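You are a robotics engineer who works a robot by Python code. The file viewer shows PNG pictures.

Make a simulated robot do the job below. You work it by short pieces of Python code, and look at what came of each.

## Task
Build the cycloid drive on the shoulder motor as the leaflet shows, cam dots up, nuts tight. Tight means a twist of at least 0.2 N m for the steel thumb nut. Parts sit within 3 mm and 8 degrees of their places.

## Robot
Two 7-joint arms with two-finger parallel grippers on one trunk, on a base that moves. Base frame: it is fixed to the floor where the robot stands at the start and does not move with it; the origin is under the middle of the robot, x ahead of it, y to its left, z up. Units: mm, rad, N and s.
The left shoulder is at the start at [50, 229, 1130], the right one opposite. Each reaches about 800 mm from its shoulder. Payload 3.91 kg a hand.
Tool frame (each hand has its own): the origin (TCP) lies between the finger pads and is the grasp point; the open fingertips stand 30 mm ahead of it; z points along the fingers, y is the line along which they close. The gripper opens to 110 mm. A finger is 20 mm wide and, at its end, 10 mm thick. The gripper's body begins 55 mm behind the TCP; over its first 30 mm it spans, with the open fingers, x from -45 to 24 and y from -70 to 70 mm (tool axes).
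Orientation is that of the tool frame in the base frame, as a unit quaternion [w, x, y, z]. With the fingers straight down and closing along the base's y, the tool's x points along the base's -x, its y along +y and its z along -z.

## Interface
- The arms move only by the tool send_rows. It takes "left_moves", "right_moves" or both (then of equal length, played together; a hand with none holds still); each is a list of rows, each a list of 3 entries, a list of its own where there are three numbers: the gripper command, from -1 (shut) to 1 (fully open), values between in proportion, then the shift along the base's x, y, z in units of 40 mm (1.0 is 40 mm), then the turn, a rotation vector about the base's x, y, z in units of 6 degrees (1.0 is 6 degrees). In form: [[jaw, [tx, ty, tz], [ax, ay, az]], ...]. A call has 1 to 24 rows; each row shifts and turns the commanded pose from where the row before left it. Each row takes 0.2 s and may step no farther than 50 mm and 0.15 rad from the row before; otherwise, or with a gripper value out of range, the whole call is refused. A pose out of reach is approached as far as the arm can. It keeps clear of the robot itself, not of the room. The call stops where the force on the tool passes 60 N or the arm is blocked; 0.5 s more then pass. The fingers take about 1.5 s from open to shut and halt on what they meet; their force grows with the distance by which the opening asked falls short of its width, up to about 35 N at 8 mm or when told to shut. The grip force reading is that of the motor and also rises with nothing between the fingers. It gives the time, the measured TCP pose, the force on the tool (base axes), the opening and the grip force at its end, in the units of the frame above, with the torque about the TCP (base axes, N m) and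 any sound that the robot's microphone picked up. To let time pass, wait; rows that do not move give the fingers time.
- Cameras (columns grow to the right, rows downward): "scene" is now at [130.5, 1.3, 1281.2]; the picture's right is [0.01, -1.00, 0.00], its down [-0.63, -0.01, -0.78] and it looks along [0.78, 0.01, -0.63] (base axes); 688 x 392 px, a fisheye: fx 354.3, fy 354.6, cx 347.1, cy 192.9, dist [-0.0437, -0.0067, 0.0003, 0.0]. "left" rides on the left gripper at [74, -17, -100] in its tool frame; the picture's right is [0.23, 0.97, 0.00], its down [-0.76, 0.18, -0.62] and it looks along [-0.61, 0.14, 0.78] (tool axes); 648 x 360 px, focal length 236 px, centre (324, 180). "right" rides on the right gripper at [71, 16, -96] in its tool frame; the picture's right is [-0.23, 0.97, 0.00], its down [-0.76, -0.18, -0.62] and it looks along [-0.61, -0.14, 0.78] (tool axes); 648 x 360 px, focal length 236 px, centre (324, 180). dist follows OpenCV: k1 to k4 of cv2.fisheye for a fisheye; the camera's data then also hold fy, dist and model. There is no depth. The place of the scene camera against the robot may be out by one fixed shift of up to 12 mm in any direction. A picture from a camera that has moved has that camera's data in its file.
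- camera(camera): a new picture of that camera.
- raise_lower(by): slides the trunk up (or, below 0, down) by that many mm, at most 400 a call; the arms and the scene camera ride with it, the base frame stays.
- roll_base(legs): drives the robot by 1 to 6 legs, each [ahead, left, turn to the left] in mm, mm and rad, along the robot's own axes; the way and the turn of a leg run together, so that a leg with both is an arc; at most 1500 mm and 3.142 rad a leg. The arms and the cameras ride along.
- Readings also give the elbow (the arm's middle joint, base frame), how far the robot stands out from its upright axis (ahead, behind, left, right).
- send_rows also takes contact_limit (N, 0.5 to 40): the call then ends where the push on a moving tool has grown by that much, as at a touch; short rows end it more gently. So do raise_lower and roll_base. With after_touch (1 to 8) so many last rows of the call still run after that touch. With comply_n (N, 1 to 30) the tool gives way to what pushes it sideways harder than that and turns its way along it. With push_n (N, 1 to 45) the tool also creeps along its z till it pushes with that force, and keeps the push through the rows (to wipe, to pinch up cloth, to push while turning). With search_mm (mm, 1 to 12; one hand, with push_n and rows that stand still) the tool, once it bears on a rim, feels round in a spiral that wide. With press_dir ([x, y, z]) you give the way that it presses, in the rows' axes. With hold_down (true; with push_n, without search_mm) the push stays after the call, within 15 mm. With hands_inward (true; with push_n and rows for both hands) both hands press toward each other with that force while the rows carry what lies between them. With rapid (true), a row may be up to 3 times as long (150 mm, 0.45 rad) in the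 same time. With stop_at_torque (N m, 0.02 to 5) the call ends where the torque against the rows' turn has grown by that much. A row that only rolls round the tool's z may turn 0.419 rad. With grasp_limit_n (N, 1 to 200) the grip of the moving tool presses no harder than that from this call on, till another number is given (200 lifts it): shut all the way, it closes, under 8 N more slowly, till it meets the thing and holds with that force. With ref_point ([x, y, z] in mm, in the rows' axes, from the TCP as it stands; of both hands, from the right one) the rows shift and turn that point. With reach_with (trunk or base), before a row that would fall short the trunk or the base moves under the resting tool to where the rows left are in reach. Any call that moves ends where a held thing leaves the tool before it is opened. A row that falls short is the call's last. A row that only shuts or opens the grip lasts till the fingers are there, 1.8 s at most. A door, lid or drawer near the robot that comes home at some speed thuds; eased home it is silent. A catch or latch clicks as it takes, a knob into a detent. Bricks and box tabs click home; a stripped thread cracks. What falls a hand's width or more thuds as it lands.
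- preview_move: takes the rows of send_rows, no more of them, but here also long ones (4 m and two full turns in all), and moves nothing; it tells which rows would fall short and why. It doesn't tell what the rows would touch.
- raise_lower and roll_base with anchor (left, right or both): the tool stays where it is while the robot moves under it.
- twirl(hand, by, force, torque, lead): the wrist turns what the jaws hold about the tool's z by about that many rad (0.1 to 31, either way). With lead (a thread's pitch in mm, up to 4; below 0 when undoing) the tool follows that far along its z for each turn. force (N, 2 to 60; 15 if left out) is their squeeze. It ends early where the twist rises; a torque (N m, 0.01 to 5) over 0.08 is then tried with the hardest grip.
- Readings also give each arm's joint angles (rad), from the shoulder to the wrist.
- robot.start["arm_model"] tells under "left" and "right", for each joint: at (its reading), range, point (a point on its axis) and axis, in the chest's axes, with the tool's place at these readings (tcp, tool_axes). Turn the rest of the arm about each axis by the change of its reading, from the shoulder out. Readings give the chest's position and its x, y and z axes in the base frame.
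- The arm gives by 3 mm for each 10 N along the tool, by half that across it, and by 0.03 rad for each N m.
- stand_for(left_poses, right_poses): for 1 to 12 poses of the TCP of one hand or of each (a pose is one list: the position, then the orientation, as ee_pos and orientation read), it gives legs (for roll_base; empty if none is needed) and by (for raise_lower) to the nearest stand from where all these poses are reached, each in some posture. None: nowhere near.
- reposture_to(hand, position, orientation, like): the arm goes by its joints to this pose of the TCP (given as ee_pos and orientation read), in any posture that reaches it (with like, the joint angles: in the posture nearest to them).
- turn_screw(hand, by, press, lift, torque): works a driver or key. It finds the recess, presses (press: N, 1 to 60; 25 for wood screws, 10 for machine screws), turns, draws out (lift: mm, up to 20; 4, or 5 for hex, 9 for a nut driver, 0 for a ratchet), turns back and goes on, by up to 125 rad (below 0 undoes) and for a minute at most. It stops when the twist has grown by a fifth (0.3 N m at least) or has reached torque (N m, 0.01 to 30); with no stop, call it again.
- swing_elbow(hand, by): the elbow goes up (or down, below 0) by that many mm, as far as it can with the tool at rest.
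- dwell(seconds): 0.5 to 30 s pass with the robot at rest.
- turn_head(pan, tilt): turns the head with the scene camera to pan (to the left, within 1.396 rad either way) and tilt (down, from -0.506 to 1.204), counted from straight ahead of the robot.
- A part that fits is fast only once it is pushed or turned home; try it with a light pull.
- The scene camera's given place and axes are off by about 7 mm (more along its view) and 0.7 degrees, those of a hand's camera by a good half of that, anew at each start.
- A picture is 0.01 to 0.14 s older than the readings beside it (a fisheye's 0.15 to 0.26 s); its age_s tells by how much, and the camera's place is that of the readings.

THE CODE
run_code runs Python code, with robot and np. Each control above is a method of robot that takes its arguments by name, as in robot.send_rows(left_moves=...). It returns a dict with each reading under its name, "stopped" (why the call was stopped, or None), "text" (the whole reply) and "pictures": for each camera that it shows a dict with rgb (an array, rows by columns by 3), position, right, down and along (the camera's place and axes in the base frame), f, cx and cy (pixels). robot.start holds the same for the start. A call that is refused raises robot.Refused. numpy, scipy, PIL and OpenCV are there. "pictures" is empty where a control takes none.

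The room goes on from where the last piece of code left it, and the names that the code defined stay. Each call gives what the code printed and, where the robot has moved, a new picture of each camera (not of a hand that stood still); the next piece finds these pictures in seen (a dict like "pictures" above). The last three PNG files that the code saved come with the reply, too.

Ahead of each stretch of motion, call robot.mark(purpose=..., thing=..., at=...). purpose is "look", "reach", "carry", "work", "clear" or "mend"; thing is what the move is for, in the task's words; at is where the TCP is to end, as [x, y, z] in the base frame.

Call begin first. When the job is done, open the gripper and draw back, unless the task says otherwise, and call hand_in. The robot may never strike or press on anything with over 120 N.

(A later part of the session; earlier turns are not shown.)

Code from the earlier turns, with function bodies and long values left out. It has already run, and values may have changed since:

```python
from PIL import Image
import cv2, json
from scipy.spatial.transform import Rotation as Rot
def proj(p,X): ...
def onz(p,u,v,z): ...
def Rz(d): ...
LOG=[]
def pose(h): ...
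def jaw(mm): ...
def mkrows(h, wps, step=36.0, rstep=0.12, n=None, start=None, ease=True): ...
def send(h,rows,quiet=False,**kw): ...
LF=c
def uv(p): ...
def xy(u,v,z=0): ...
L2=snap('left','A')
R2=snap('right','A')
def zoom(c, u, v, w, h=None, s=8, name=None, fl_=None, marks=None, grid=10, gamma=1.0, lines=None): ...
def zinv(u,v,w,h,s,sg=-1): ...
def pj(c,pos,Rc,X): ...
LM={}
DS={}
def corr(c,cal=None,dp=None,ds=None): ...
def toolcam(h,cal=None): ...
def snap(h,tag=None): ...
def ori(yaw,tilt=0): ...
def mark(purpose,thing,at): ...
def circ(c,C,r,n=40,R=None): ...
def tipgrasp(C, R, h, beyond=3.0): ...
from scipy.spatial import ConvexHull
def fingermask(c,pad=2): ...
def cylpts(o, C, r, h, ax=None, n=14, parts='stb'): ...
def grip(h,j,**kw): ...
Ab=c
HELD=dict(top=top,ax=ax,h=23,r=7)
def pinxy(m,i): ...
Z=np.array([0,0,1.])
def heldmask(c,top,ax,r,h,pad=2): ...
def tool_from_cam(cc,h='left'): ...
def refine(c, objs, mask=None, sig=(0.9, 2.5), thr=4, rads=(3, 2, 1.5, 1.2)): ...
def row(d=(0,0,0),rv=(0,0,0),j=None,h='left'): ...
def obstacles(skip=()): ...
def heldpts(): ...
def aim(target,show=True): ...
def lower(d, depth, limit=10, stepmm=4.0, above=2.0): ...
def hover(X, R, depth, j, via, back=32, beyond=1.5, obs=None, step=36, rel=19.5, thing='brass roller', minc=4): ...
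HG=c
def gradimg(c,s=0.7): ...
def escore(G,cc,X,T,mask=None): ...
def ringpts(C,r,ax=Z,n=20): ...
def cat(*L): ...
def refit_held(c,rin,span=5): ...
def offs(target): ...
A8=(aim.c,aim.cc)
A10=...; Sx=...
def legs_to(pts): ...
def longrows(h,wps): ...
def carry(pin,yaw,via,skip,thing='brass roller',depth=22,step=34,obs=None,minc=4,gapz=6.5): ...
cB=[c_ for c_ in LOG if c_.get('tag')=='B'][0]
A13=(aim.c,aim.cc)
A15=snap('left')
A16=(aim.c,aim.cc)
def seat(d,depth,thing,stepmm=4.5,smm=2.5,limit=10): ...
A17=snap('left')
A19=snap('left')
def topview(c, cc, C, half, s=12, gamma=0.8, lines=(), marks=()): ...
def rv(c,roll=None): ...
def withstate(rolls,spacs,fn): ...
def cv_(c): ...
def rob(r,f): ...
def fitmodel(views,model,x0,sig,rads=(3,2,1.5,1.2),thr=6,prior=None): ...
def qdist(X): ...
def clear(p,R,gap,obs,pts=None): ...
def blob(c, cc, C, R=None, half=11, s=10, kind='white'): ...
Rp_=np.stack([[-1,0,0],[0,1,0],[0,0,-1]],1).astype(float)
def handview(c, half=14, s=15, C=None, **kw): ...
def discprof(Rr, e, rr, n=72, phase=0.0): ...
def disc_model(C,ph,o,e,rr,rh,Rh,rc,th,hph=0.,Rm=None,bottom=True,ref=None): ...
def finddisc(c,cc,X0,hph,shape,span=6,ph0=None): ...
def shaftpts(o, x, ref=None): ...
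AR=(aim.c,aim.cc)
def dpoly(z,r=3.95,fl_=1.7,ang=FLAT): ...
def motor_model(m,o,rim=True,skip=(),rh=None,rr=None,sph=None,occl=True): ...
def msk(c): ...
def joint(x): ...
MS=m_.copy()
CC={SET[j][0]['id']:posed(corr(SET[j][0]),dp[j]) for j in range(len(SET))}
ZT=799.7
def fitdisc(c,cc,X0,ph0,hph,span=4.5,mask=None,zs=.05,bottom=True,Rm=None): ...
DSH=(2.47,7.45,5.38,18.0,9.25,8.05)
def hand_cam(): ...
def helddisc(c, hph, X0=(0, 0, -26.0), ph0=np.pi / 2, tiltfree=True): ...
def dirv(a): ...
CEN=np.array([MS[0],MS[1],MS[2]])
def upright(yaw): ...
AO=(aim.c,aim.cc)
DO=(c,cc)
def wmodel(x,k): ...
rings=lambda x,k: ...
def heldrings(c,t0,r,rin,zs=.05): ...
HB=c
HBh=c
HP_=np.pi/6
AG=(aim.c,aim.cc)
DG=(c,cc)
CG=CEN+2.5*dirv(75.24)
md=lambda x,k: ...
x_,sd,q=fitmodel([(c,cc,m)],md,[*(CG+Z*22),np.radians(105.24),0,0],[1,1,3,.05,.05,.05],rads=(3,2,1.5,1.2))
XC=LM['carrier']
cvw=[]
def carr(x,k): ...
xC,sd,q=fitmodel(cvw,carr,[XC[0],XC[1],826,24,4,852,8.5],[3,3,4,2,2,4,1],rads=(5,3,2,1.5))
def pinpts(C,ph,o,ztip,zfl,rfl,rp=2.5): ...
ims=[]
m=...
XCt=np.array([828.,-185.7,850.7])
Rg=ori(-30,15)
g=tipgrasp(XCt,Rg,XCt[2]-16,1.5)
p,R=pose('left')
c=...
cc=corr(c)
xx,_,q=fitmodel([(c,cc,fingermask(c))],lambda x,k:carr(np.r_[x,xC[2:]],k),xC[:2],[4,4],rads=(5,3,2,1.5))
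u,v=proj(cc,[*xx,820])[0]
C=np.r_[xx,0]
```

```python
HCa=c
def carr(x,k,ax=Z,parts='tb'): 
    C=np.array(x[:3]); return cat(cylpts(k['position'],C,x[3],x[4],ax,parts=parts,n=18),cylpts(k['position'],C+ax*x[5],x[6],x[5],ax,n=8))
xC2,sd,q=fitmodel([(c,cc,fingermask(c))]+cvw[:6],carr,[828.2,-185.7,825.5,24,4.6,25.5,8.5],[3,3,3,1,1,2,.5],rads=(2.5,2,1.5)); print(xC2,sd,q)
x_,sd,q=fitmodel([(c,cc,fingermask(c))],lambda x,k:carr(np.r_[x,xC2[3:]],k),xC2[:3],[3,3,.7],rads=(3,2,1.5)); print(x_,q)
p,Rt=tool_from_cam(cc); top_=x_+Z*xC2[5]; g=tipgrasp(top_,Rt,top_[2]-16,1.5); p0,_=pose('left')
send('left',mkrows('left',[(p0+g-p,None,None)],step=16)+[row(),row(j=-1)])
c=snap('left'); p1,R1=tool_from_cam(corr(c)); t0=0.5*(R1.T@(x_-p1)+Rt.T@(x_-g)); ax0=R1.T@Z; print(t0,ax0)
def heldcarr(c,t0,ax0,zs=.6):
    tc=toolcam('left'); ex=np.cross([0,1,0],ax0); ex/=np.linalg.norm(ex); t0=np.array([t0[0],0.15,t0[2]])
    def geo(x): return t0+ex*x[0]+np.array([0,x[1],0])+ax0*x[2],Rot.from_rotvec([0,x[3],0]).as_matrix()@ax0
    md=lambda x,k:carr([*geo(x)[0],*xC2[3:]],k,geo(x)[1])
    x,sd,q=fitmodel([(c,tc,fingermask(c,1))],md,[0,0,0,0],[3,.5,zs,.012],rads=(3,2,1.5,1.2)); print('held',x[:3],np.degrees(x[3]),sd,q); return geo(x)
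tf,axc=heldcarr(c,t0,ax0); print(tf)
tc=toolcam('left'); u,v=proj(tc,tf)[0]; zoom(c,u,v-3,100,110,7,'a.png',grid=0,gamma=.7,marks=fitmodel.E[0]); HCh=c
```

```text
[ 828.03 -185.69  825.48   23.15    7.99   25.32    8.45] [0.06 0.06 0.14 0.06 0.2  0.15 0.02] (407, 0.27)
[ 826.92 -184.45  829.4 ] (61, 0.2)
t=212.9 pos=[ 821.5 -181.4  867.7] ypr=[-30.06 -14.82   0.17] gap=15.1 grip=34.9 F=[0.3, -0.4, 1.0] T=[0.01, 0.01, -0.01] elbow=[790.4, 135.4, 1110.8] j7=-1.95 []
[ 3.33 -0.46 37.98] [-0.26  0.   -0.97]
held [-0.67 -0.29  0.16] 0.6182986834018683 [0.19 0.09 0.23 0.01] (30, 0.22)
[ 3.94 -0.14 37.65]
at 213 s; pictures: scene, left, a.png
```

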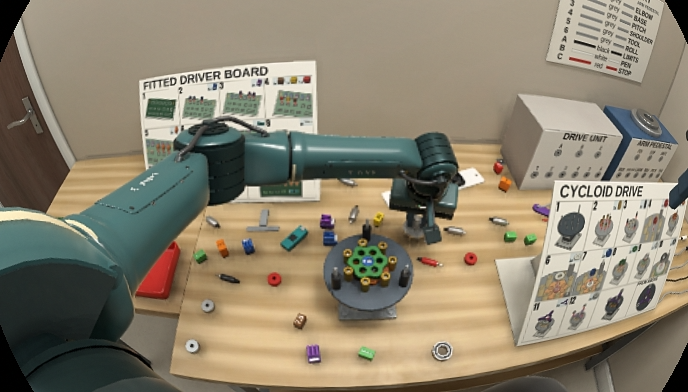

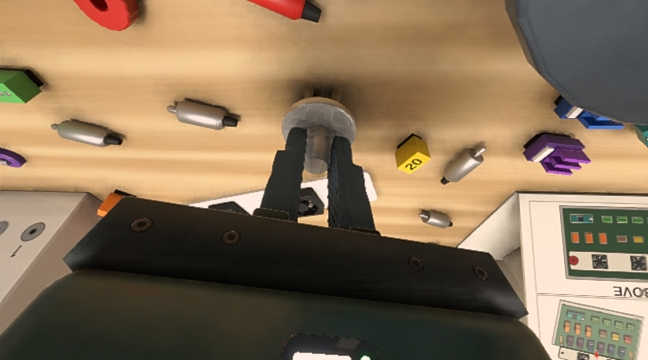

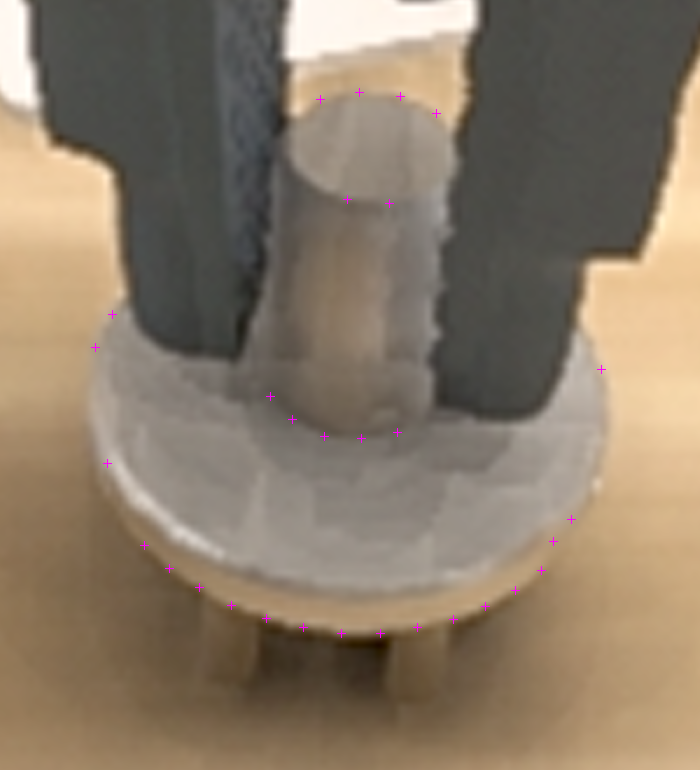

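```python
def carr2(C,sh,k,ax=Z,ph=None,e1=None):
    # C: flange top centre; sh: r,th,hs,rs,Lpin
    o=k['position']; L=[cylpts(o,C,sh[0]-.3,sh[1],ax,parts='t',n=14),cylpts(o,C,sh[0]-.3,sh[1],ax,parts='b',n=14),cylpts(o,C+ax*sh[2],sh[3],sh[2],ax,n=6,parts='sb'),ringpts(C+ax*sh[2],sh[3]-.5,ax,n=14)]
    return cat(*L)
VV=[(HCa,corr(HCa)),(HCh,corr(HCh)),(HG,corr(HG)),DG,(AR[0],CC[AR[0]['id']]),(A16[0],CC[A16[0]['id']]),(A13[0],CC[A13[0]['id']]),(A8[0],CC[A8[0]['id']])]
for i,(c_,k) in enumerate(VV): k['vi']=i
def md(x,k):
    off=x[7+3*k['vi']:10+3*k['vi']]; return carr2(x[:3]+off,x[3:7],k)
for z0,th0 in((826,5),(828.5,6)):
    x,sd,q=fitmodel([(c_,k,fingermask(c_,1)) for c_,k in VV],md,np.r_[827.6,-185.3,z0,23.6,th0,25,8.5,np.zeros(3*len(VV))],np.r_[3,3,3,1,2,2,.5,np.full(3*len(VV),.8)],rads=(3,2,1.5,1.2)); print(x[:7],sd[:7],q); print(x[7:].reshape(-1,3).T)
ims=[]
for c_,k in VV[:4]:
    C=x[:3]+x[7+3*k['vi']:10+3*k['vi']]; u,v=proj(k,C)[0]; w=236*75/np.linalg.norm(k['position']-C)*1.05
    ims.append(zoom(c_,u,v,w,w,395.01/w,grid=0,gamma=.8,lines=[circ(k,C,x[3]),circ(k,C-Z*x[4],x[3])[:],circ(k,C+Z*x[5],x[6])]+[(circ(k,np.r_[C[:2],ZT]+18*dirv(7.5+60*j),2.5),(255,0,0)) for j in(1,2,3)])[:395,:395])
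Image.fromarray(np.hstack(ims)).save('a.png'); xC3=x
```

```text
[ 827.03 -184.62  827.5    23.98    7.04   26.97    8.33] [0.55 0.49 0.78 0.11 0.17 0.16 0.04] (406, 0.18)
[[ 0.23  0.42  0.77 -0.3  -0.63 -0.15 -0.23 -0.14]
 [-0.01  0.62 -0.71 -0.29 -0.04 -0.08  0.29  0.27]
 [ 1.13 -0.45  1.38 -0.86 -0.27 -0.32 -0.47 -0.04]]
[ 827.96 -185.55  825.99   24.26    1.55   27.25    8.4 ] [0.56 0.5  0.8  0.11 0.17 0.16 0.04] (418, 0.19)
[[ 0.15  0.88  0.69  0.05 -0.67 -0.44 -0.4  -0.24]
 [ 0.53  0.37 -1.46 -0.18  0.12  0.14  0.24  0.22]
 [ 1.44 -0.39  0.12 -0.89 -0.04 -0.01 -0.43  0.02]]
at 213 s; pictures: a.png
```

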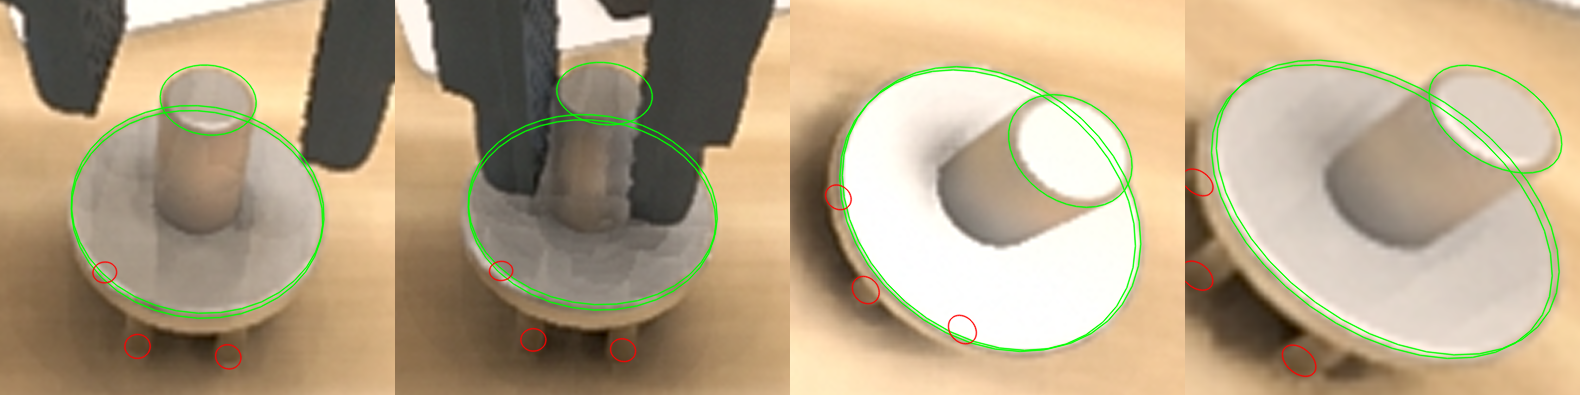

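```python
CSH=(24.0,6.7,27.0,8.35); LP=27.3
def carr_hand(x,k,tilt):
    # x: flange top centre in level hand axes (ahead, left, up), pin phase, lean
    ax=Rot.from_rotvec([0,x[4],0]).as_matrix()@Z; Rm=Rot.from_rotvec([0,x[4],0]).as_matrix(); L=[carr2(x[:3],CSH,k,ax)]
    for j in(0,1):
        Pc=x[:3]+Rm@(18*dirv(np.degrees(x[3])+60*j)-Z*(LP-9)); L.append(cylpts(k['position'],Pc,2.5,8.5,ax,n=6,parts='s'))
    return cat(*L)
def level_cam(tilt):
    Rl=ori(0,tilt); tc=toolcam('left'); Rc=np.stack([tc['right'],tc['down'],tc['along']],1); return pj(tc,Rl@tc['position'],Rl@Rc,None),Rl
TC=14.85
def heldcarr(c,x0,zs=.7,thr=3):
    k,Rl=level_cam(TC); m=fingermask(c,1)
    x,sd,q=fitmodel([(c,k,m)],lambda x,k:carr_hand(x,k,TC),x0,[3,.6,zs,.1,.012],rads=(2.5,2,1.5,1.2),thr=thr); print('held',x[:3],np.degrees(x[3:]),sd[:3],np.degrees(sd[3:]),q)
    u,v=proj(k,x[:3]-Z*6)[0]; Rm=Rot.from_rotvec([0,x[4],0]).as_matrix()
    im=zoom(c,u,v,100,105,7,grid=0,gamma=.7,marks=fitmodel.E[0],lines=[circ(k,x[:3],24,R=Rm)]+[(circ(k,x[:3]+Rm@(18*dirv(np.degrees(x[3])+60*j)-Z*LP),2.5),(255,0,0)) for j in(0,1)])
    HELD.update(top=Rl.T@x[:3],ax=Rl.T@Rm@Z,h=LP,r=24.,ph=x[3]); HELD['bot']=HELD['top']-HELD['ax']*LP
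    return x,im
p1,R1=tool_from_cam(corr(HCh)); yaw1=np.degrees(np.arctan2(R1[1,1],R1[0,1]))-90; X0=Rz(-yaw1)@(np.array([827.45,-184.0,827.0])-p1); print(yaw1,X0)
xh,im=heldcarr(HCh,[*X0,np.radians(127.5-yaw1),0]); Image.fromarray(im).save('a.png')
```

```text
-30.212952399732913 [  7.1   -0.08 -39.23]
held [  6.84   0.03 -38.94] [158.38  -0.81] [0.18 0.09 0.22] [0.4 0.3] (46, 0.19)
at 213 s; pictures: a.png
```

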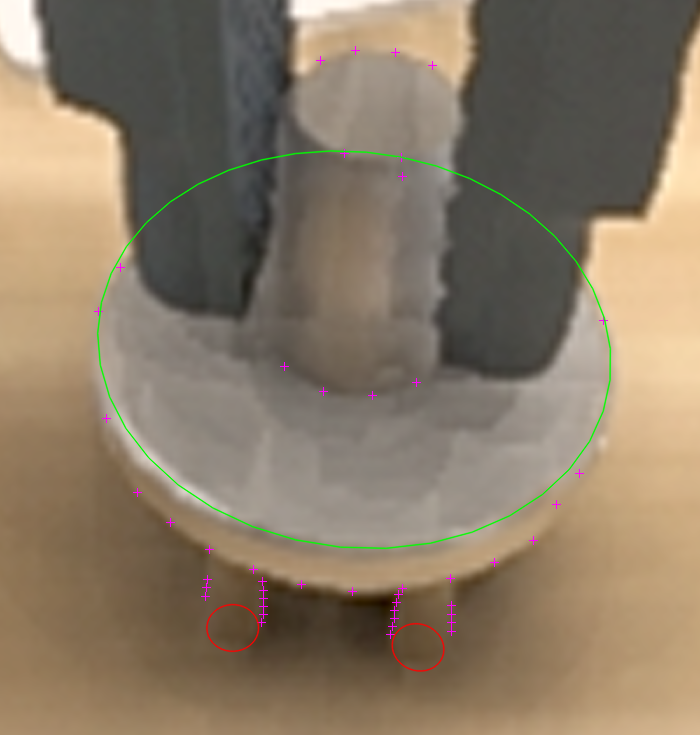

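```python
yawP=136.0-np.degrees(xh[3]); HELD['ax']=ori(0,TC).T@Z; HELD['bot']=HELD['top']-HELD['ax']*LP
def upright(yaw): return ori(yaw,np.degrees(np.arctan2(-HELD['ax'][0],-HELD['ax'][2])))
p,R=pose('left'); b0=p+R@HELD['bot']; pin=CEN+Z*22
d=carry(pin,yawP,[(b0+[-2,0,70],R),(np.array([810,-165,940]),upright(-27)),(np.array([745,-72,950]),upright(yawP))],['shaft'],thing='output carrier',depth=19,minc=3,gapz=6,step=32)
xh,im=heldcarr(aim.c,xh); Image.fromarray(im).save('a.png'); d=offs(pin)
p,R=tool_from_cam(aim.cc); print('pin angle',np.degrees(np.arctan2(R[1,1],R[0,1]))-90+np.degrees(xh[3]),'lean',np.degrees(R@HELD['ax'])[:2])
```

```text
at seat (13.0, 's2') every row is in reach
rows 11 min clearance (7.1, 'p5') at row 10.5 wrist dist 319 506
t=215.5 pos=[721.5 -47.7 983.3] ypr=[-22.44 -15.15  -0.16] gap=15.1 grip=35.2 F=[-0.2, -0.1, -0.3] T=[-0.04, 0.03, 0.01] elbow=[822.5, 235.3, 1153.1] j7=-1.41 []
pose shift [ 0.29 -1.35 -1.35  0.77 -1.49 -2.89] n 141 med 0.29452245977962593
offset to target [-0.78  0.41 -4.27] lean [-0.31  0.27]
held [  6.66  -0.17 -38.78] [157.5  -0.4] [0.19 0.08 0.24] [0.38 0.33] (48, 0.18)
offset [-0.71  0.59 -4.43]
pin angle 134.7453067626271 lean [-0.68  0.42]
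at 215 s; pictures: scene, left, b.png, a.png
```

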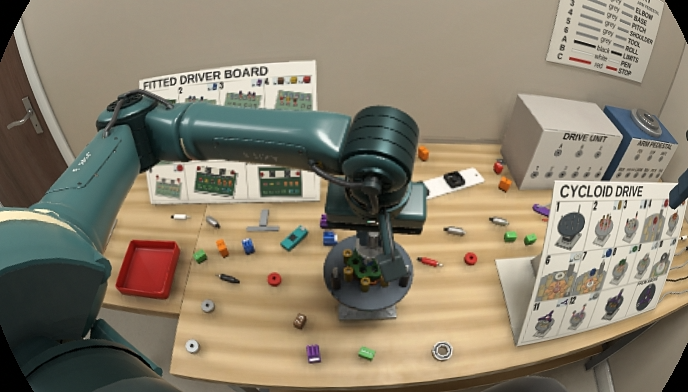

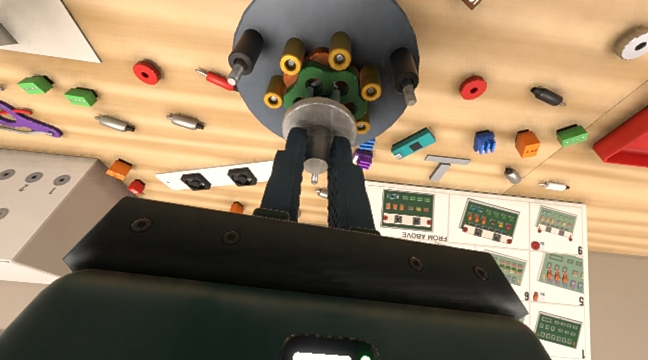

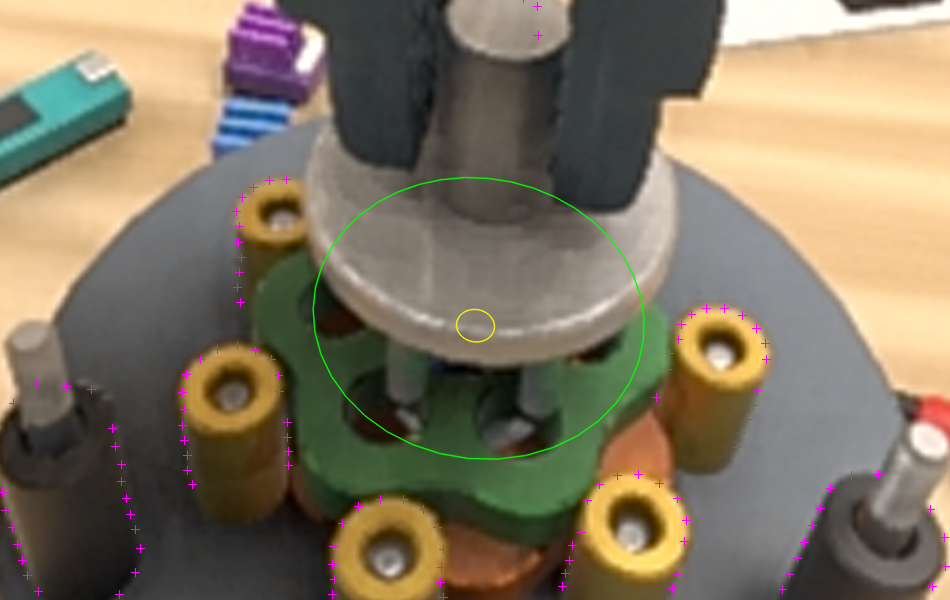

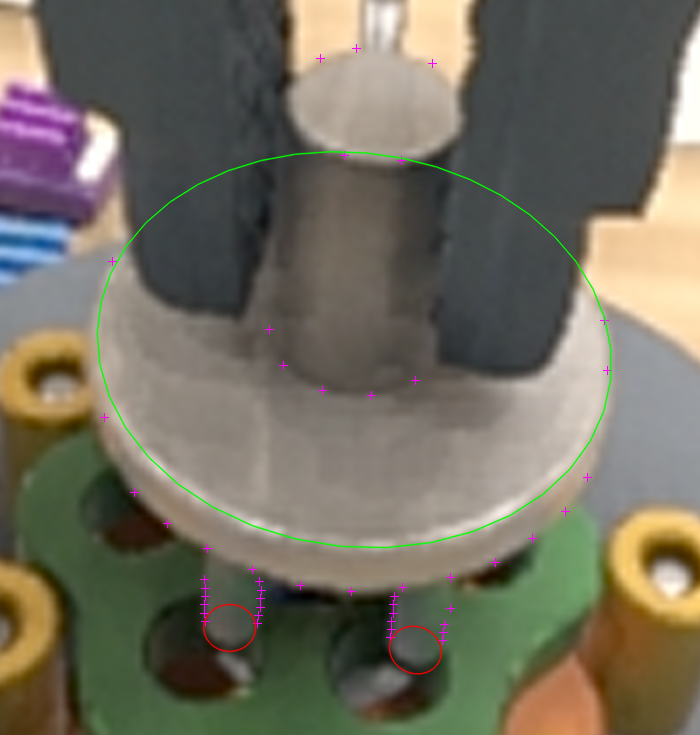

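```python
ACa=(aim.c,aim.cc); d=np.array([-0.8,0.5,-4.4]); mark('work','output carrier',pose('left')[0]+d-Z*19)
p0=pose('left')[0]
send('left',[row([d[0],d[1],-2],[0,0,0.8]),row()]+[row([0,0,-2.2])]*10+[row()],contact_limit=8); print(pose('left')[0]-p0)
d=aim(pin); Image.fromarray(aim.im).save('a.png')
```

```text
t=218.3 pos=[719.4 -47.4 962.4] ypr=[-21.6  -15.12  -0.16] gap=15.1 grip=35.3 F=[-0.3, 1.2, 1.4] T=[0.06, 0.02, 0.02] elbow=[818.1, 235.8, 1145.8] j7=-1.393 []
[ -2.1   0.3 -20.9]
pose shift [ 1.44  1.89 -1.91  2.48 -1.62 -1.84] n 136 med 0.3088175151536189
offset to target [ 0.97 -0.53 18.28] lean [-0.68  0.32]
at 218 s; pictures: scene, left, a.png
```

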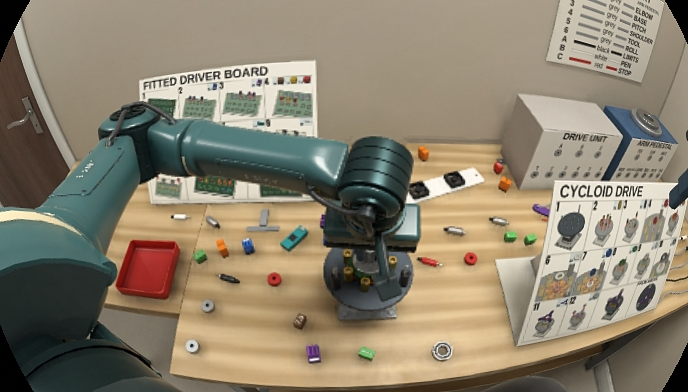

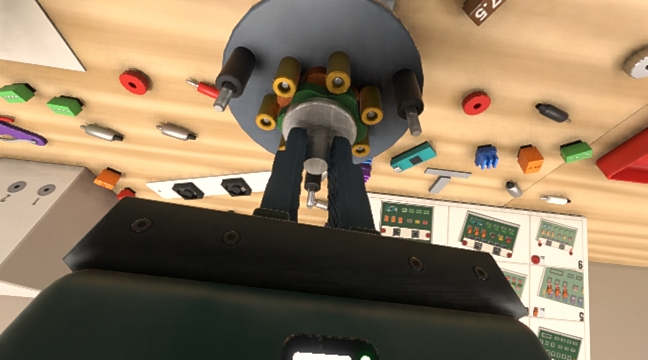

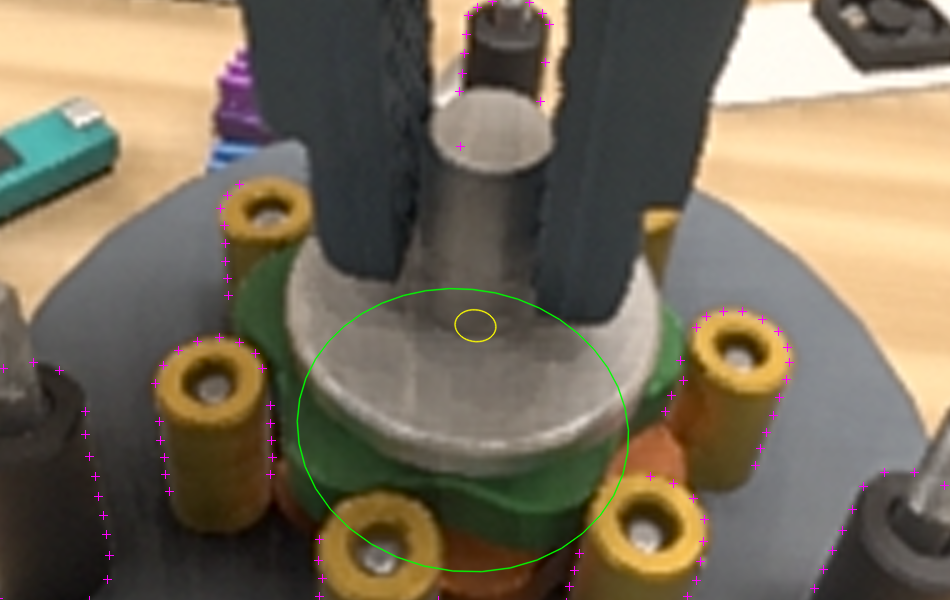

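```python
mark('clear','output carrier',pose('left')[0]+Z*45); grip('left',jaw(26),quiet=True)
c=snap('left'); m=fingermask(c); m[85:150,280:360]=1; cc=refine(c,lambda o:motor_model(MS,o),m,rads=(4,3,2,1.5),sig=(1.3,2.5)); DC=(c,cc)
x_,sd,q=fitmodel([(c,cc,fingermask(c,1))],lambda x,k:carr2(x,CSH,k),CEN+Z*31,[.6,.6,2],rads=(2.5,2,1.5)); print('flange top',x_-CEN,sd,q); XF=x_
u,v=proj(cc,x_)[0]; im0=zoom(c,u,v,100,100,5,grid=0,gamma=.7,lines=[circ(cc,x_,24),circ(cc,x_+Z*27,8.35)])
bv=[(c_,CC.get(c_['id'],corr(c_)),fingermask(c_)) for c_ in(HB,HBh,A17,A16[0],A10,A19,Ab)]
for i,(c_,k,m) in enumerate(bv): k['vi']=i
def bm(C,sh,k): return cat(cylpts(k['position'],C,sh[0],sh[1],n=14),ringpts(C,sh[2],n=16))
x,sd,q=fitmodel(bv,lambda x,k:bm(x[:3]+x[6+3*k['vi']:9+3*k['vi']],x[3:6],k),np.r_[579.5,-138,808.5,17.5,9,8.7,np.zeros(21)],np.r_[3,3,3,2,2,1,np.full(21,.8)],rads=(5,3,2,1.5)); print('bearing',x[:6],sd[:6],q); xBe=x[:6]
ims=[]
for c_,k,m in (bv[1],bv[6]):
    C=x[:3]+x[6+3*k['vi']:9+3*k['vi']]; u,v=proj(k,C)[0]; ims.append(zoom(c_,u,v,100,100,5,grid=0,lines=[circ(k,C,x[3]),circ(k,C-Z*x[4],x[3]),circ(k,C,x[5])]))
Image.fromarray(np.hstack([im0]+ims)).save('a.png')
```

```text
pose shift [ 0.91  0.86 -0.57  0.3  -1.09 -1.65] n 151 med 0.3452361534053035
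flange top [-1.08  0.75 31.05] [0.2  0.07 0.24] (41, 0.18)
bearing [ 577.82 -134.56  810.73   14.84    4.73    9.68] [0.31 0.5  0.61 0.05 0.09 0.05] (460, 0.23)
at 219 s; pictures: scene, left, a.png
```

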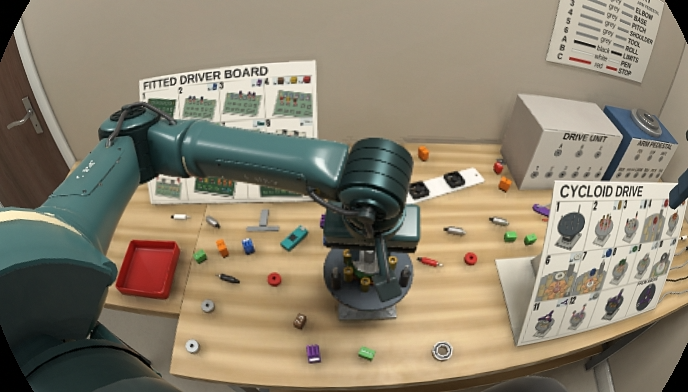

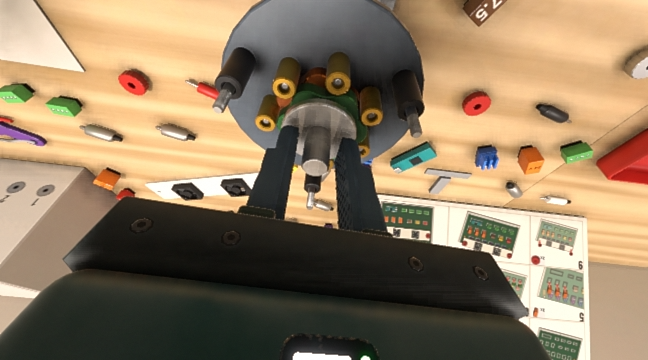

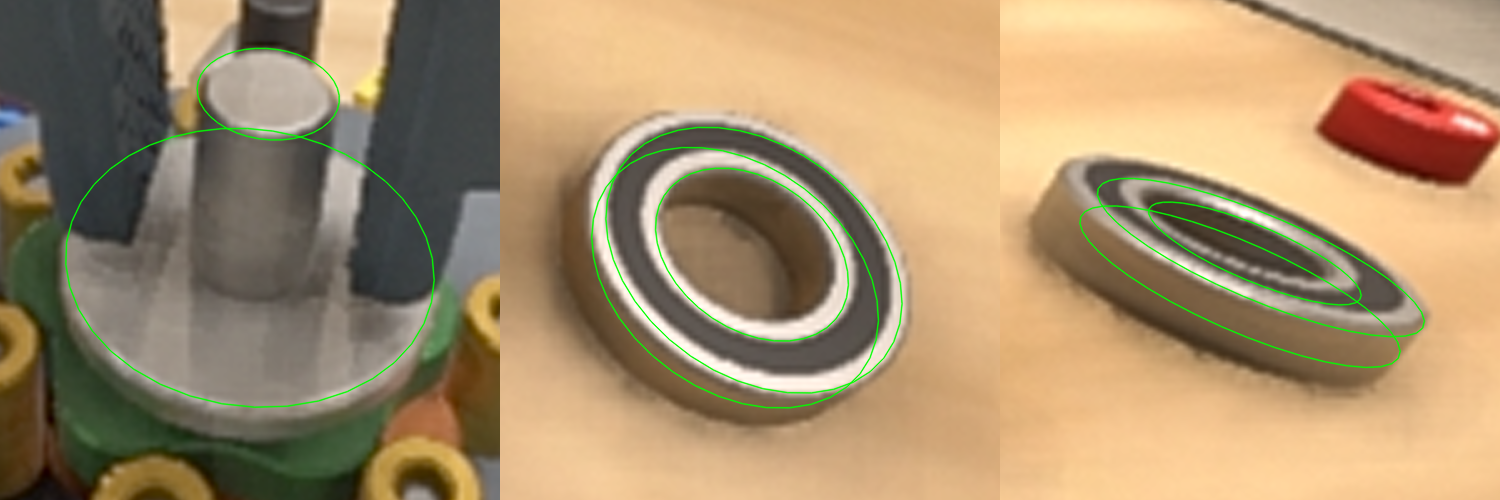

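```python
_obst=obstacles
EXTRA={'flange':(CEN[0],CEN[1],24,CEN[2],CEN[2]+31),'cshaft':(CEN[0],CEN[1],8.5,CEN[2],CEN[2]+58)}
def obstacles(skip=()): return {k:v for k,v in {**_obst(),**EXTRA}.items() if k not in skip}
XBe=np.array([579.3,-137.,ZT+9.5]); Rg=ori(-35); g=tipgrasp(XBe,Rg,ZT+2)
p,R=pose('left')
c=hover(XBe,Rg,7.5,50,[(p+[-4,1,36],R,None),(np.array([620,-112,988]),ori(-30,3),jaw(50)),(g+[0,0,90],Rg,None)],back=30,minc=1.5,thing='bearing',rel=None)
cc=corr(c); HBe=c
def bm(C,sh,k,ax=Z): return cat(cylpts(k['position'],C,sh[0],sh[1],ax,n=14,parts='tb'),ringpts(C,sh[2],ax,n=20),ringpts(C,sh[3],ax,n=20),ringpts(C,sh[4],ax,n=20))
G=gradimg(c); best=max((escore(G,cc,*bm(XBe+[a,b,0],(17.5,9.5,8.7,11,15),cc)),a,b) for a in np.arange(-5,5.1,.5) for b in np.arange(-5,5.1,.5)); print(best)
x,sd,q=fitmodel([(c,cc,fingermask(c))],lambda x,k:bm(np.r_[x[:2],ZT+x[3]],x[2:],k),[XBe[0]+best[1],XBe[1]+best[2],17.5,9.5,8.7,11,15],[2,2,1,2,1,1,1],rads=(1.5,1.2,1.2)); print(x,sd,q); xBe=x
C=np.r_[x[:2],ZT+x[3]]; u,v=proj(cc,C)[0]; zoom(c,u,v,70,70,8,'a.png',grid=0,lines=[circ(cc,C,x[2]),circ(cc,C-Z*x[3],x[2]),circ(cc,C,x[4])])
```

```text
rows 9 min clearance (14.5, 'cshaft') at row 0.0 wrist dist 318 424
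at grasp (18.6, 'plate') every row is in reach
t=221.3 pos=[ 578.3 -136.2  862.2] ypr=[-34.8    0.25   0.04] gap=50.5 grip=0.1 F=[0.2, -1.0, 0.1] T=[0.02, -0.01, -0.01] elbow=[753.9, 103.0, 1078.8] j7=-1.496 []
(np.float64(6.74992502998872), np.float64(-0.5), np.float64(1.0))
[ 577.93 -135.75   16.44   11.55    9.02   11.11   14.68] [0.16 0.08 0.11 0.37 0.06 0.06 0.06] (82, 0.09)
at 221 s; pictures: scene, left, a.png
```

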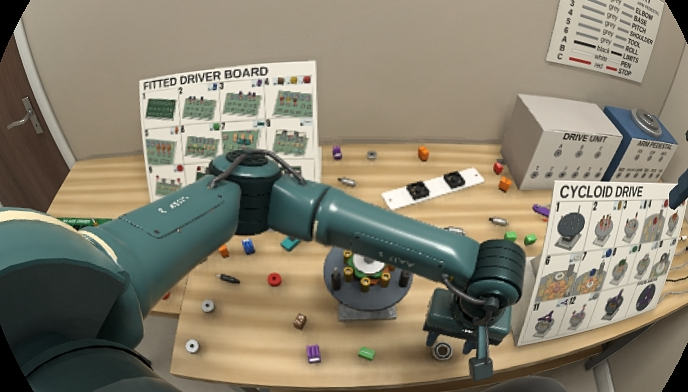

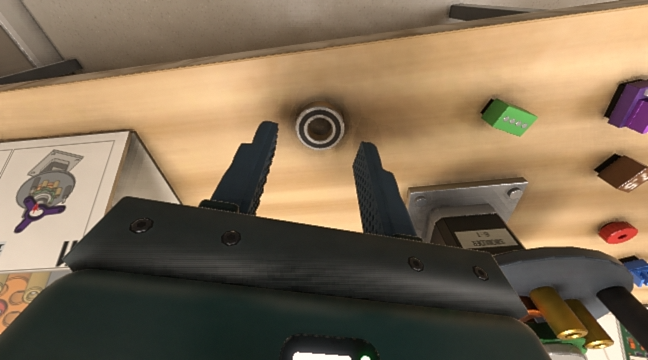

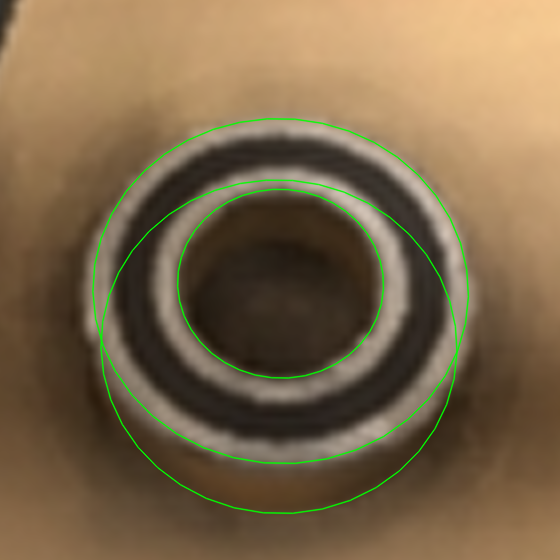

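```python
def brings(x,k,ax=Z): return cat(*[ringpts(x[:3],r_,ax,n=24) for r_ in x[3:6]])
x,sd,q=fitmodel([(c,cc,fingermask(c))],brings,[579,-136.2,ZT+10,9.1,11.2,14.8],[2,2,.05,1,1,1],rads=(1.5,1.2,1.2)); print(x,q); BR=x[3:]
p,Rt=tool_from_cam(cc); g=tipgrasp(x[:3],Rt,ZT+2.2); p0,_=pose('left')
send('left',mkrows('left',[(p0+g-p,None,None)],step=16)+[row(),row(j=-1)])
c=snap('left'); p1,R1=tool_from_cam(corr(c)); t0=0.5*(R1.T@(x[:3]-p1)+Rt.T@(x[:3]-g)); print(t0)
def heldbear(c,t0):
    k=hand_cam(); X0=Rp_.T@t0; G=gradimg(c); best=max((escore(G,k,*brings(np.r_[X0[0]+a,0.2,X0[2],BR],k)),a) for a in np.arange(-4,4.1,.5))
    x,sd,q=fitmodel([(c,k,fingermask(c,0))],brings,[X0[0]+best[1],0.2,X0[2],*BR],[3,.5,.5,.05,.05,.05],rads=(1.5,1.2,1.2)); print('held',x,q)
    HELD.update(top=Rp_@x[:3],ax=np.array([0,0,-1.]),h=10.,r=17.5); HELD['bot']=HELD['top']+[0,0,10]
    u,v=proj(k,x[:3])[0]; return zoom(c,u,v,80,70,6,lines=[circ(k,x[:3],r_) for r_ in x[3:]],grid=0)
im=heldbear(c,t0); Image.fromarray(im).save('a.png')
p,R=pose('left'); b0=p+R@HELD['bot']; pin=CEN+Z*57.3
d=carry(pin,-30,[(b0+[0,2,70],R),(np.array([610,-118,950]),ori(-33)),(np.array([700,-62,962]),ori(-30))],['cshaft'],thing='bearing',depth=27,minc=3,gapz=6)
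```

```text
[ 578.65 -136.05  809.7     9.12   11.22   14.82] (72, 0.08)
t=222.9 pos=[ 579.1 -135.3  833. ] ypr=[-34.8    0.25   0.04] gap=33.8 grip=35.1 F=[-0.1, -0.2, -0.2] T=[-0.01, -0.01, 0.01] elbow=[750.7, 107.1, 1064.2] j7=-1.52 []
[-0.67  0.49 22.94]
held [  0.35   0.13 -22.76   9.1   11.22  14.85] (70, 0.08)
at seat (2.1, 'flange') every row is in reach
rows 10 min clearance (14.6, 's2') at row 6.5 wrist dist 360 431
t=225.4 pos=[726.5 -49.9 985.8] ypr=[-30.02  -0.08   0.14] gap=33.8 grip=35.0 F=[-0.3, -1.5, -0.2] T=[-0.04, 0.03, -0.01] elbow=[822.2, 232.1, 1149.7] j7=-1.709 []
pose shift [ 0.87 -0.1  -2.22  1.63 -0.95 -2.23] n 133 med 0.3078472207787835
offset to target [-0.36  0.45 -4.23] lean [-0.33 -0.16]
at 225 s; pictures: scene, left, a.png, b.png
```

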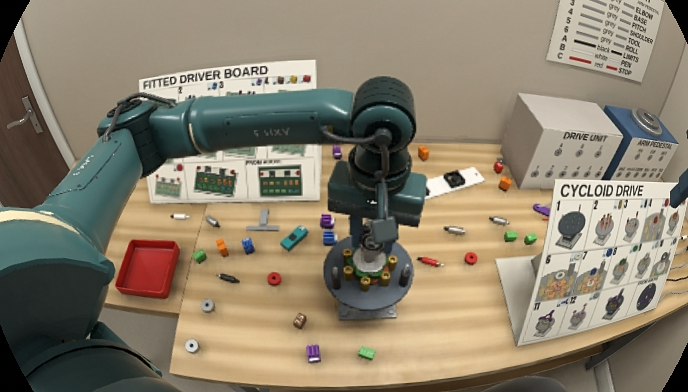

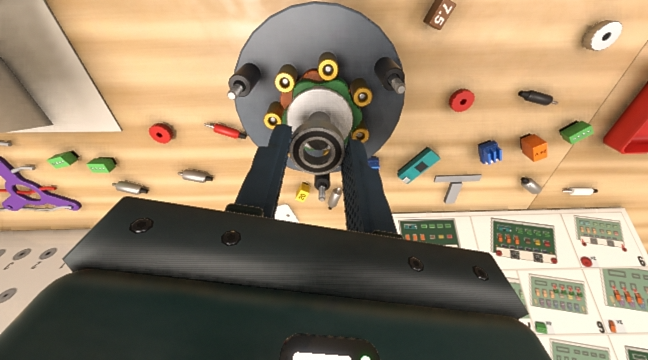

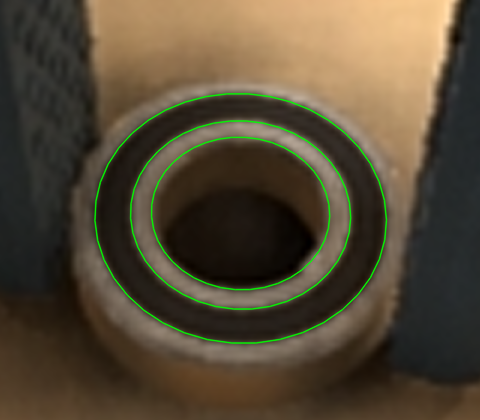

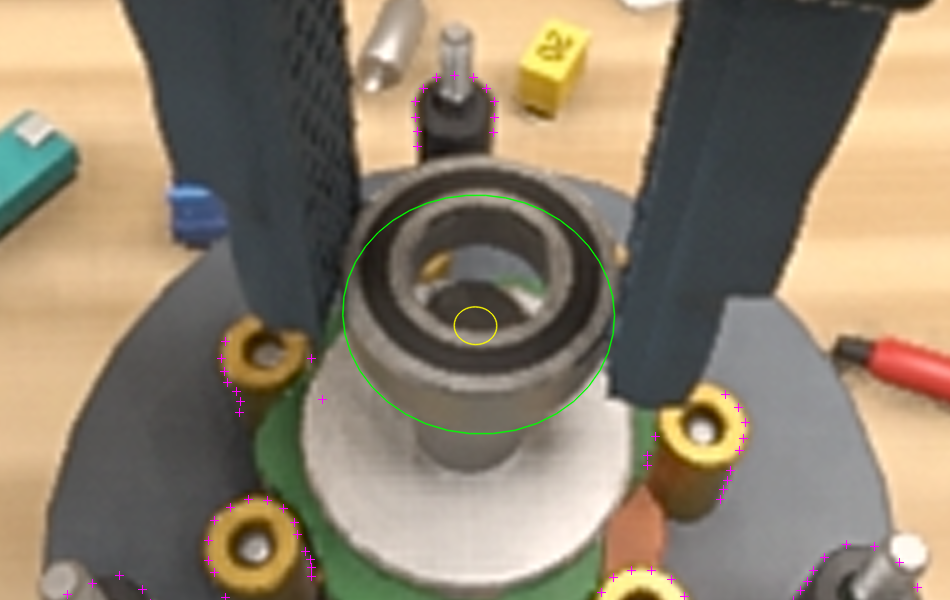

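```python
ABe=(aim.c,aim.cc); m=heldmask(aim.c,HELD['top'],HELD['ax'],17.5,10)
x_,sd,q=fitmodel([(aim.c,aim.cc,m),(DC[0],DC[1],fingermask(DC[0],1))],lambda x,k:carr2(x,CSH,k),CEN+Z*30.3,[.6,.6,2],rads=(2.5,2,1.5)); print('flange top',x_-CEN,sd,q)
pin=np.r_[0.5*(x_[:2]+CEN[:2]),x_[2]+27]; d=offs(pin)
mark('work','bearing',pose('left')[0]+d-Z*27)
dep=lower(d,28.5,limit=10,stepmm=3.5,above=1.5)
d=aim(pin); Image.fromarray(aim.im).save('a.png')
```

```text
flange top [ 1.16  0.15 29.34] [0.12 0.06 0.16] (57, 0.36)
offset [ 0.22  0.52 -5.19]
t=227.7 pos=[726.4 -50.1 955.3] ypr=[-30.27  -0.3    0.2 ] gap=33.8 grip=34.8 F=[0.1, 1.2, 4.0] T=[0.04, 0.03, -0.04] elbow=[816.4, 234.4, 1135.0] j7=-1.724 []
moved [ -0.1  -0.2 -30.5] depth 25.3 of 28.5
pose shift [ 0.83  0.09 -0.63  1.4  -0.08 -0.79] n 148 med 0.26276295328690435
offset to target [ 0.21  0.71 25.74] lean [-0.47 -0.19]
at 228 s; pictures: scene, left, a.png
```

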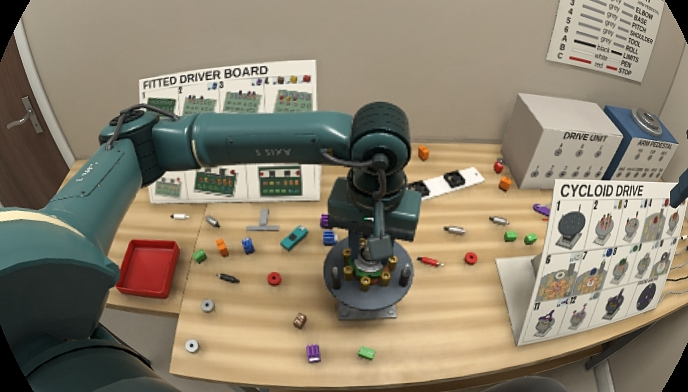

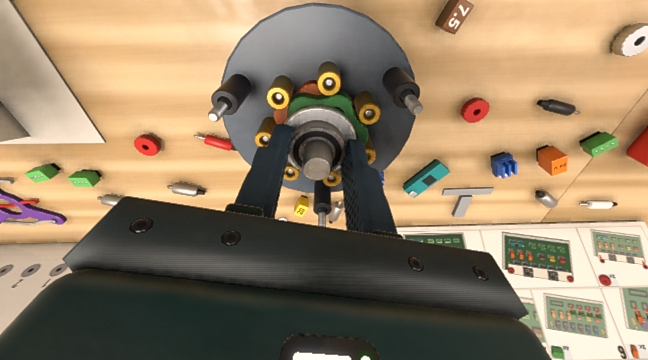

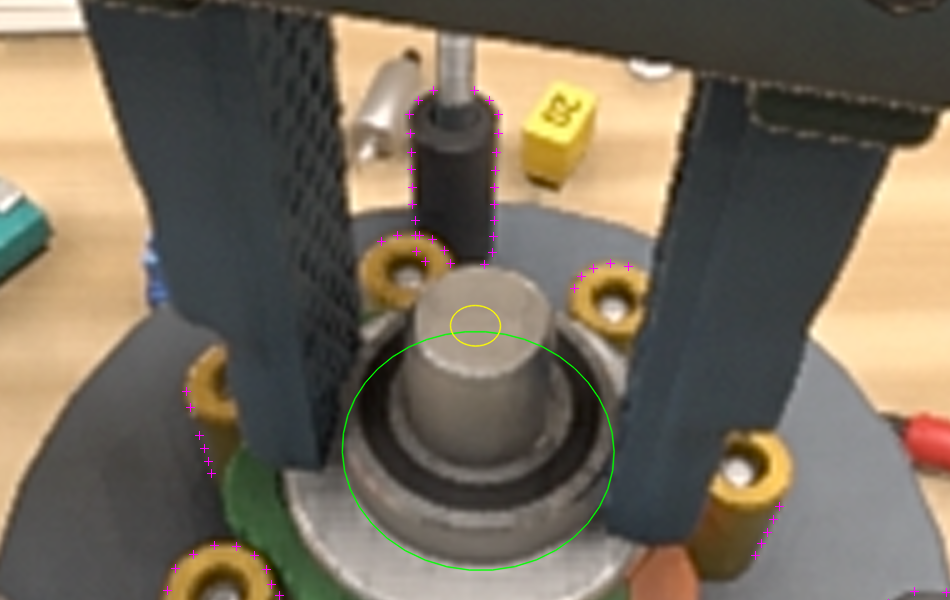

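```python
CC[ABe[0]['id']]=ABe[1]; CC[ACa[0]['id']]=ACa[1]
def purple(c):
    r_=c['rgb'].astype(int); return (r_[...,2]-r_[...,1]>35)&(r_[...,0]-r_[...,1]>18)
XV=xy(880,-350,810); cand=[]
for c_ in LOG:
    if c_['hand']!='left': continue
    k=CC.get(c_['id'],corr(c_,ds=DS.get(c_['stand']))); 
    if (XV-k['position'])@k['along']<20: continue
    q=proj(k,[XV+60*dirv(a) for a in range(0,360,30)])
    ins=((q[:,0]>0)&(q[:,0]<648)&(q[:,1]>0)&(q[:,1]<360)).mean(); u,v=proj(k,XV)[0]
    if ins>0.8 and not fingermask(c_)[int(np.clip(v,0,359)),int(np.clip(u,0,647))]: cand.append((round(np.linalg.norm(k['position']-XV)),c_['id'],round(u),round(v)))
print(sorted(cand))
ims=[]
for _,i,u,v in sorted(cand)[:4]: ims.append(zoom(LOG[i],max(u,65),v,130,90,6,grid=20))
Image.fromarray(np.vstack([np.hstack(ims[:2]),np.hstack(ims[2:4])])).save('a.png')
```

```text
[(609, 23, 164, 183), (613, 49, 61, 141), (613, 50, 61, 141), (616, 22, 168, 173), (617, 48, 64, 139), (635, 45, 55, 215), (644, 44, 68, 202), (724, 19, 82, 139)]
at 228 s; pictures: a.png
```

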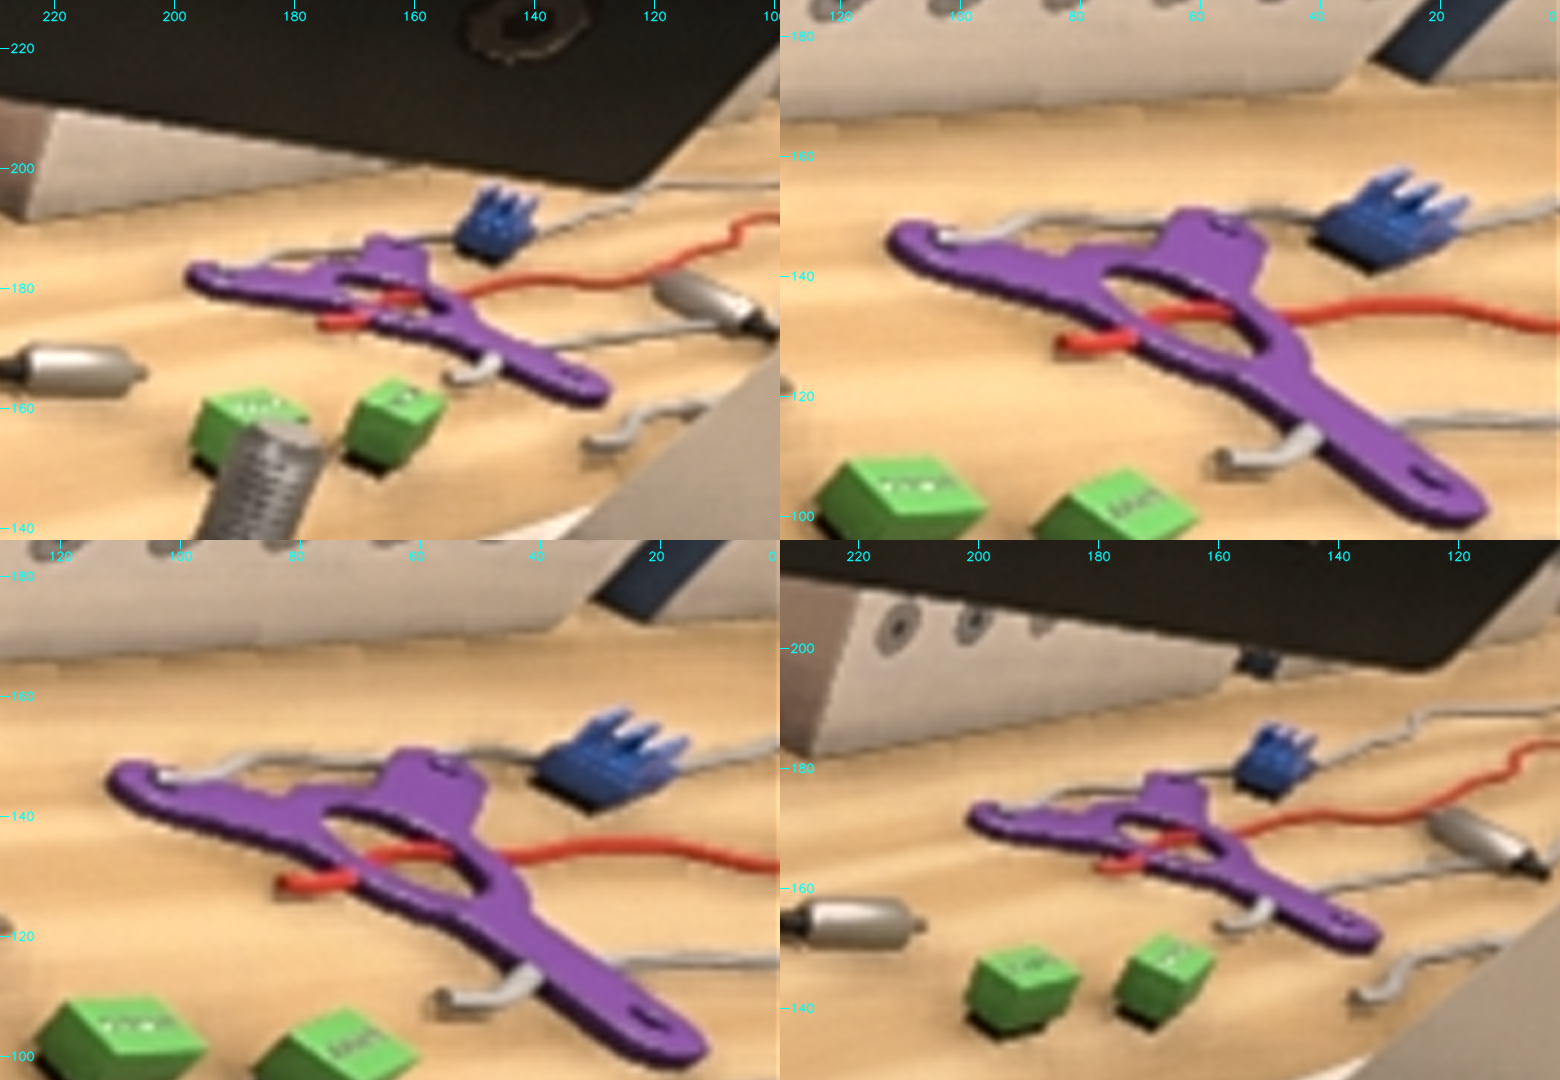

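```python
k=CC[49] if 49 in CC else corr(LOG[49]); f=zinv(65,141,130,90,6)
for z in(805,807):
    H=[onz(k,*f(x-780,y),z) for x,y in((940,238),(1428,477),(1225,226))]; C=np.mean(H,0); print(z,C,uv(C),[ (round(np.linalg.norm(h-C),1),round(np.degrees(np.arctan2(*(h-C)[1::-1])),1)) for h in H],uv(onz(k,*f(1190-780,312),z)))
print('blue module',uv(onz(k,*f(1385-780,245),803)),'greens',uv(onz(k,*f(900-780,500),812)),uv(onz(k,*f(1120-780,500),815)))
zoom(L2,100,150,200,120,7,'a.png',grid=20)
kk=corr(L2); print(uv(onz(kk,114,162,805)))
S5=snap('scene'); zoom(S5,540,190,200,150,6,'b.png',grid=20)
```

```text
805 [ 758.   -551.63  805.  ] [ 873.17 -341.22] [(np.float64(59.0), np.float64(42.8)), (np.float64(59.4), np.float64(163.0)), (np.float64(59.0), np.float64(-76.8))] [ 870.25 -338.86]
807 [ 757.47 -547.48  807.  ] [ 871.61 -337.34] [(np.float64(58.6), np.float64(42.8)), (np.float64(58.9), np.float64(163.0)), (np.float64(58.6), np.float64(-76.8))] [ 868.7 -335. ]
blue module [ 889.91 -442.98] greens [ 819.95 -180.11] [ 811.84 -231.03]
[ 843.62 -327.26]
at 228 s; pictures: a.png, b.png
```

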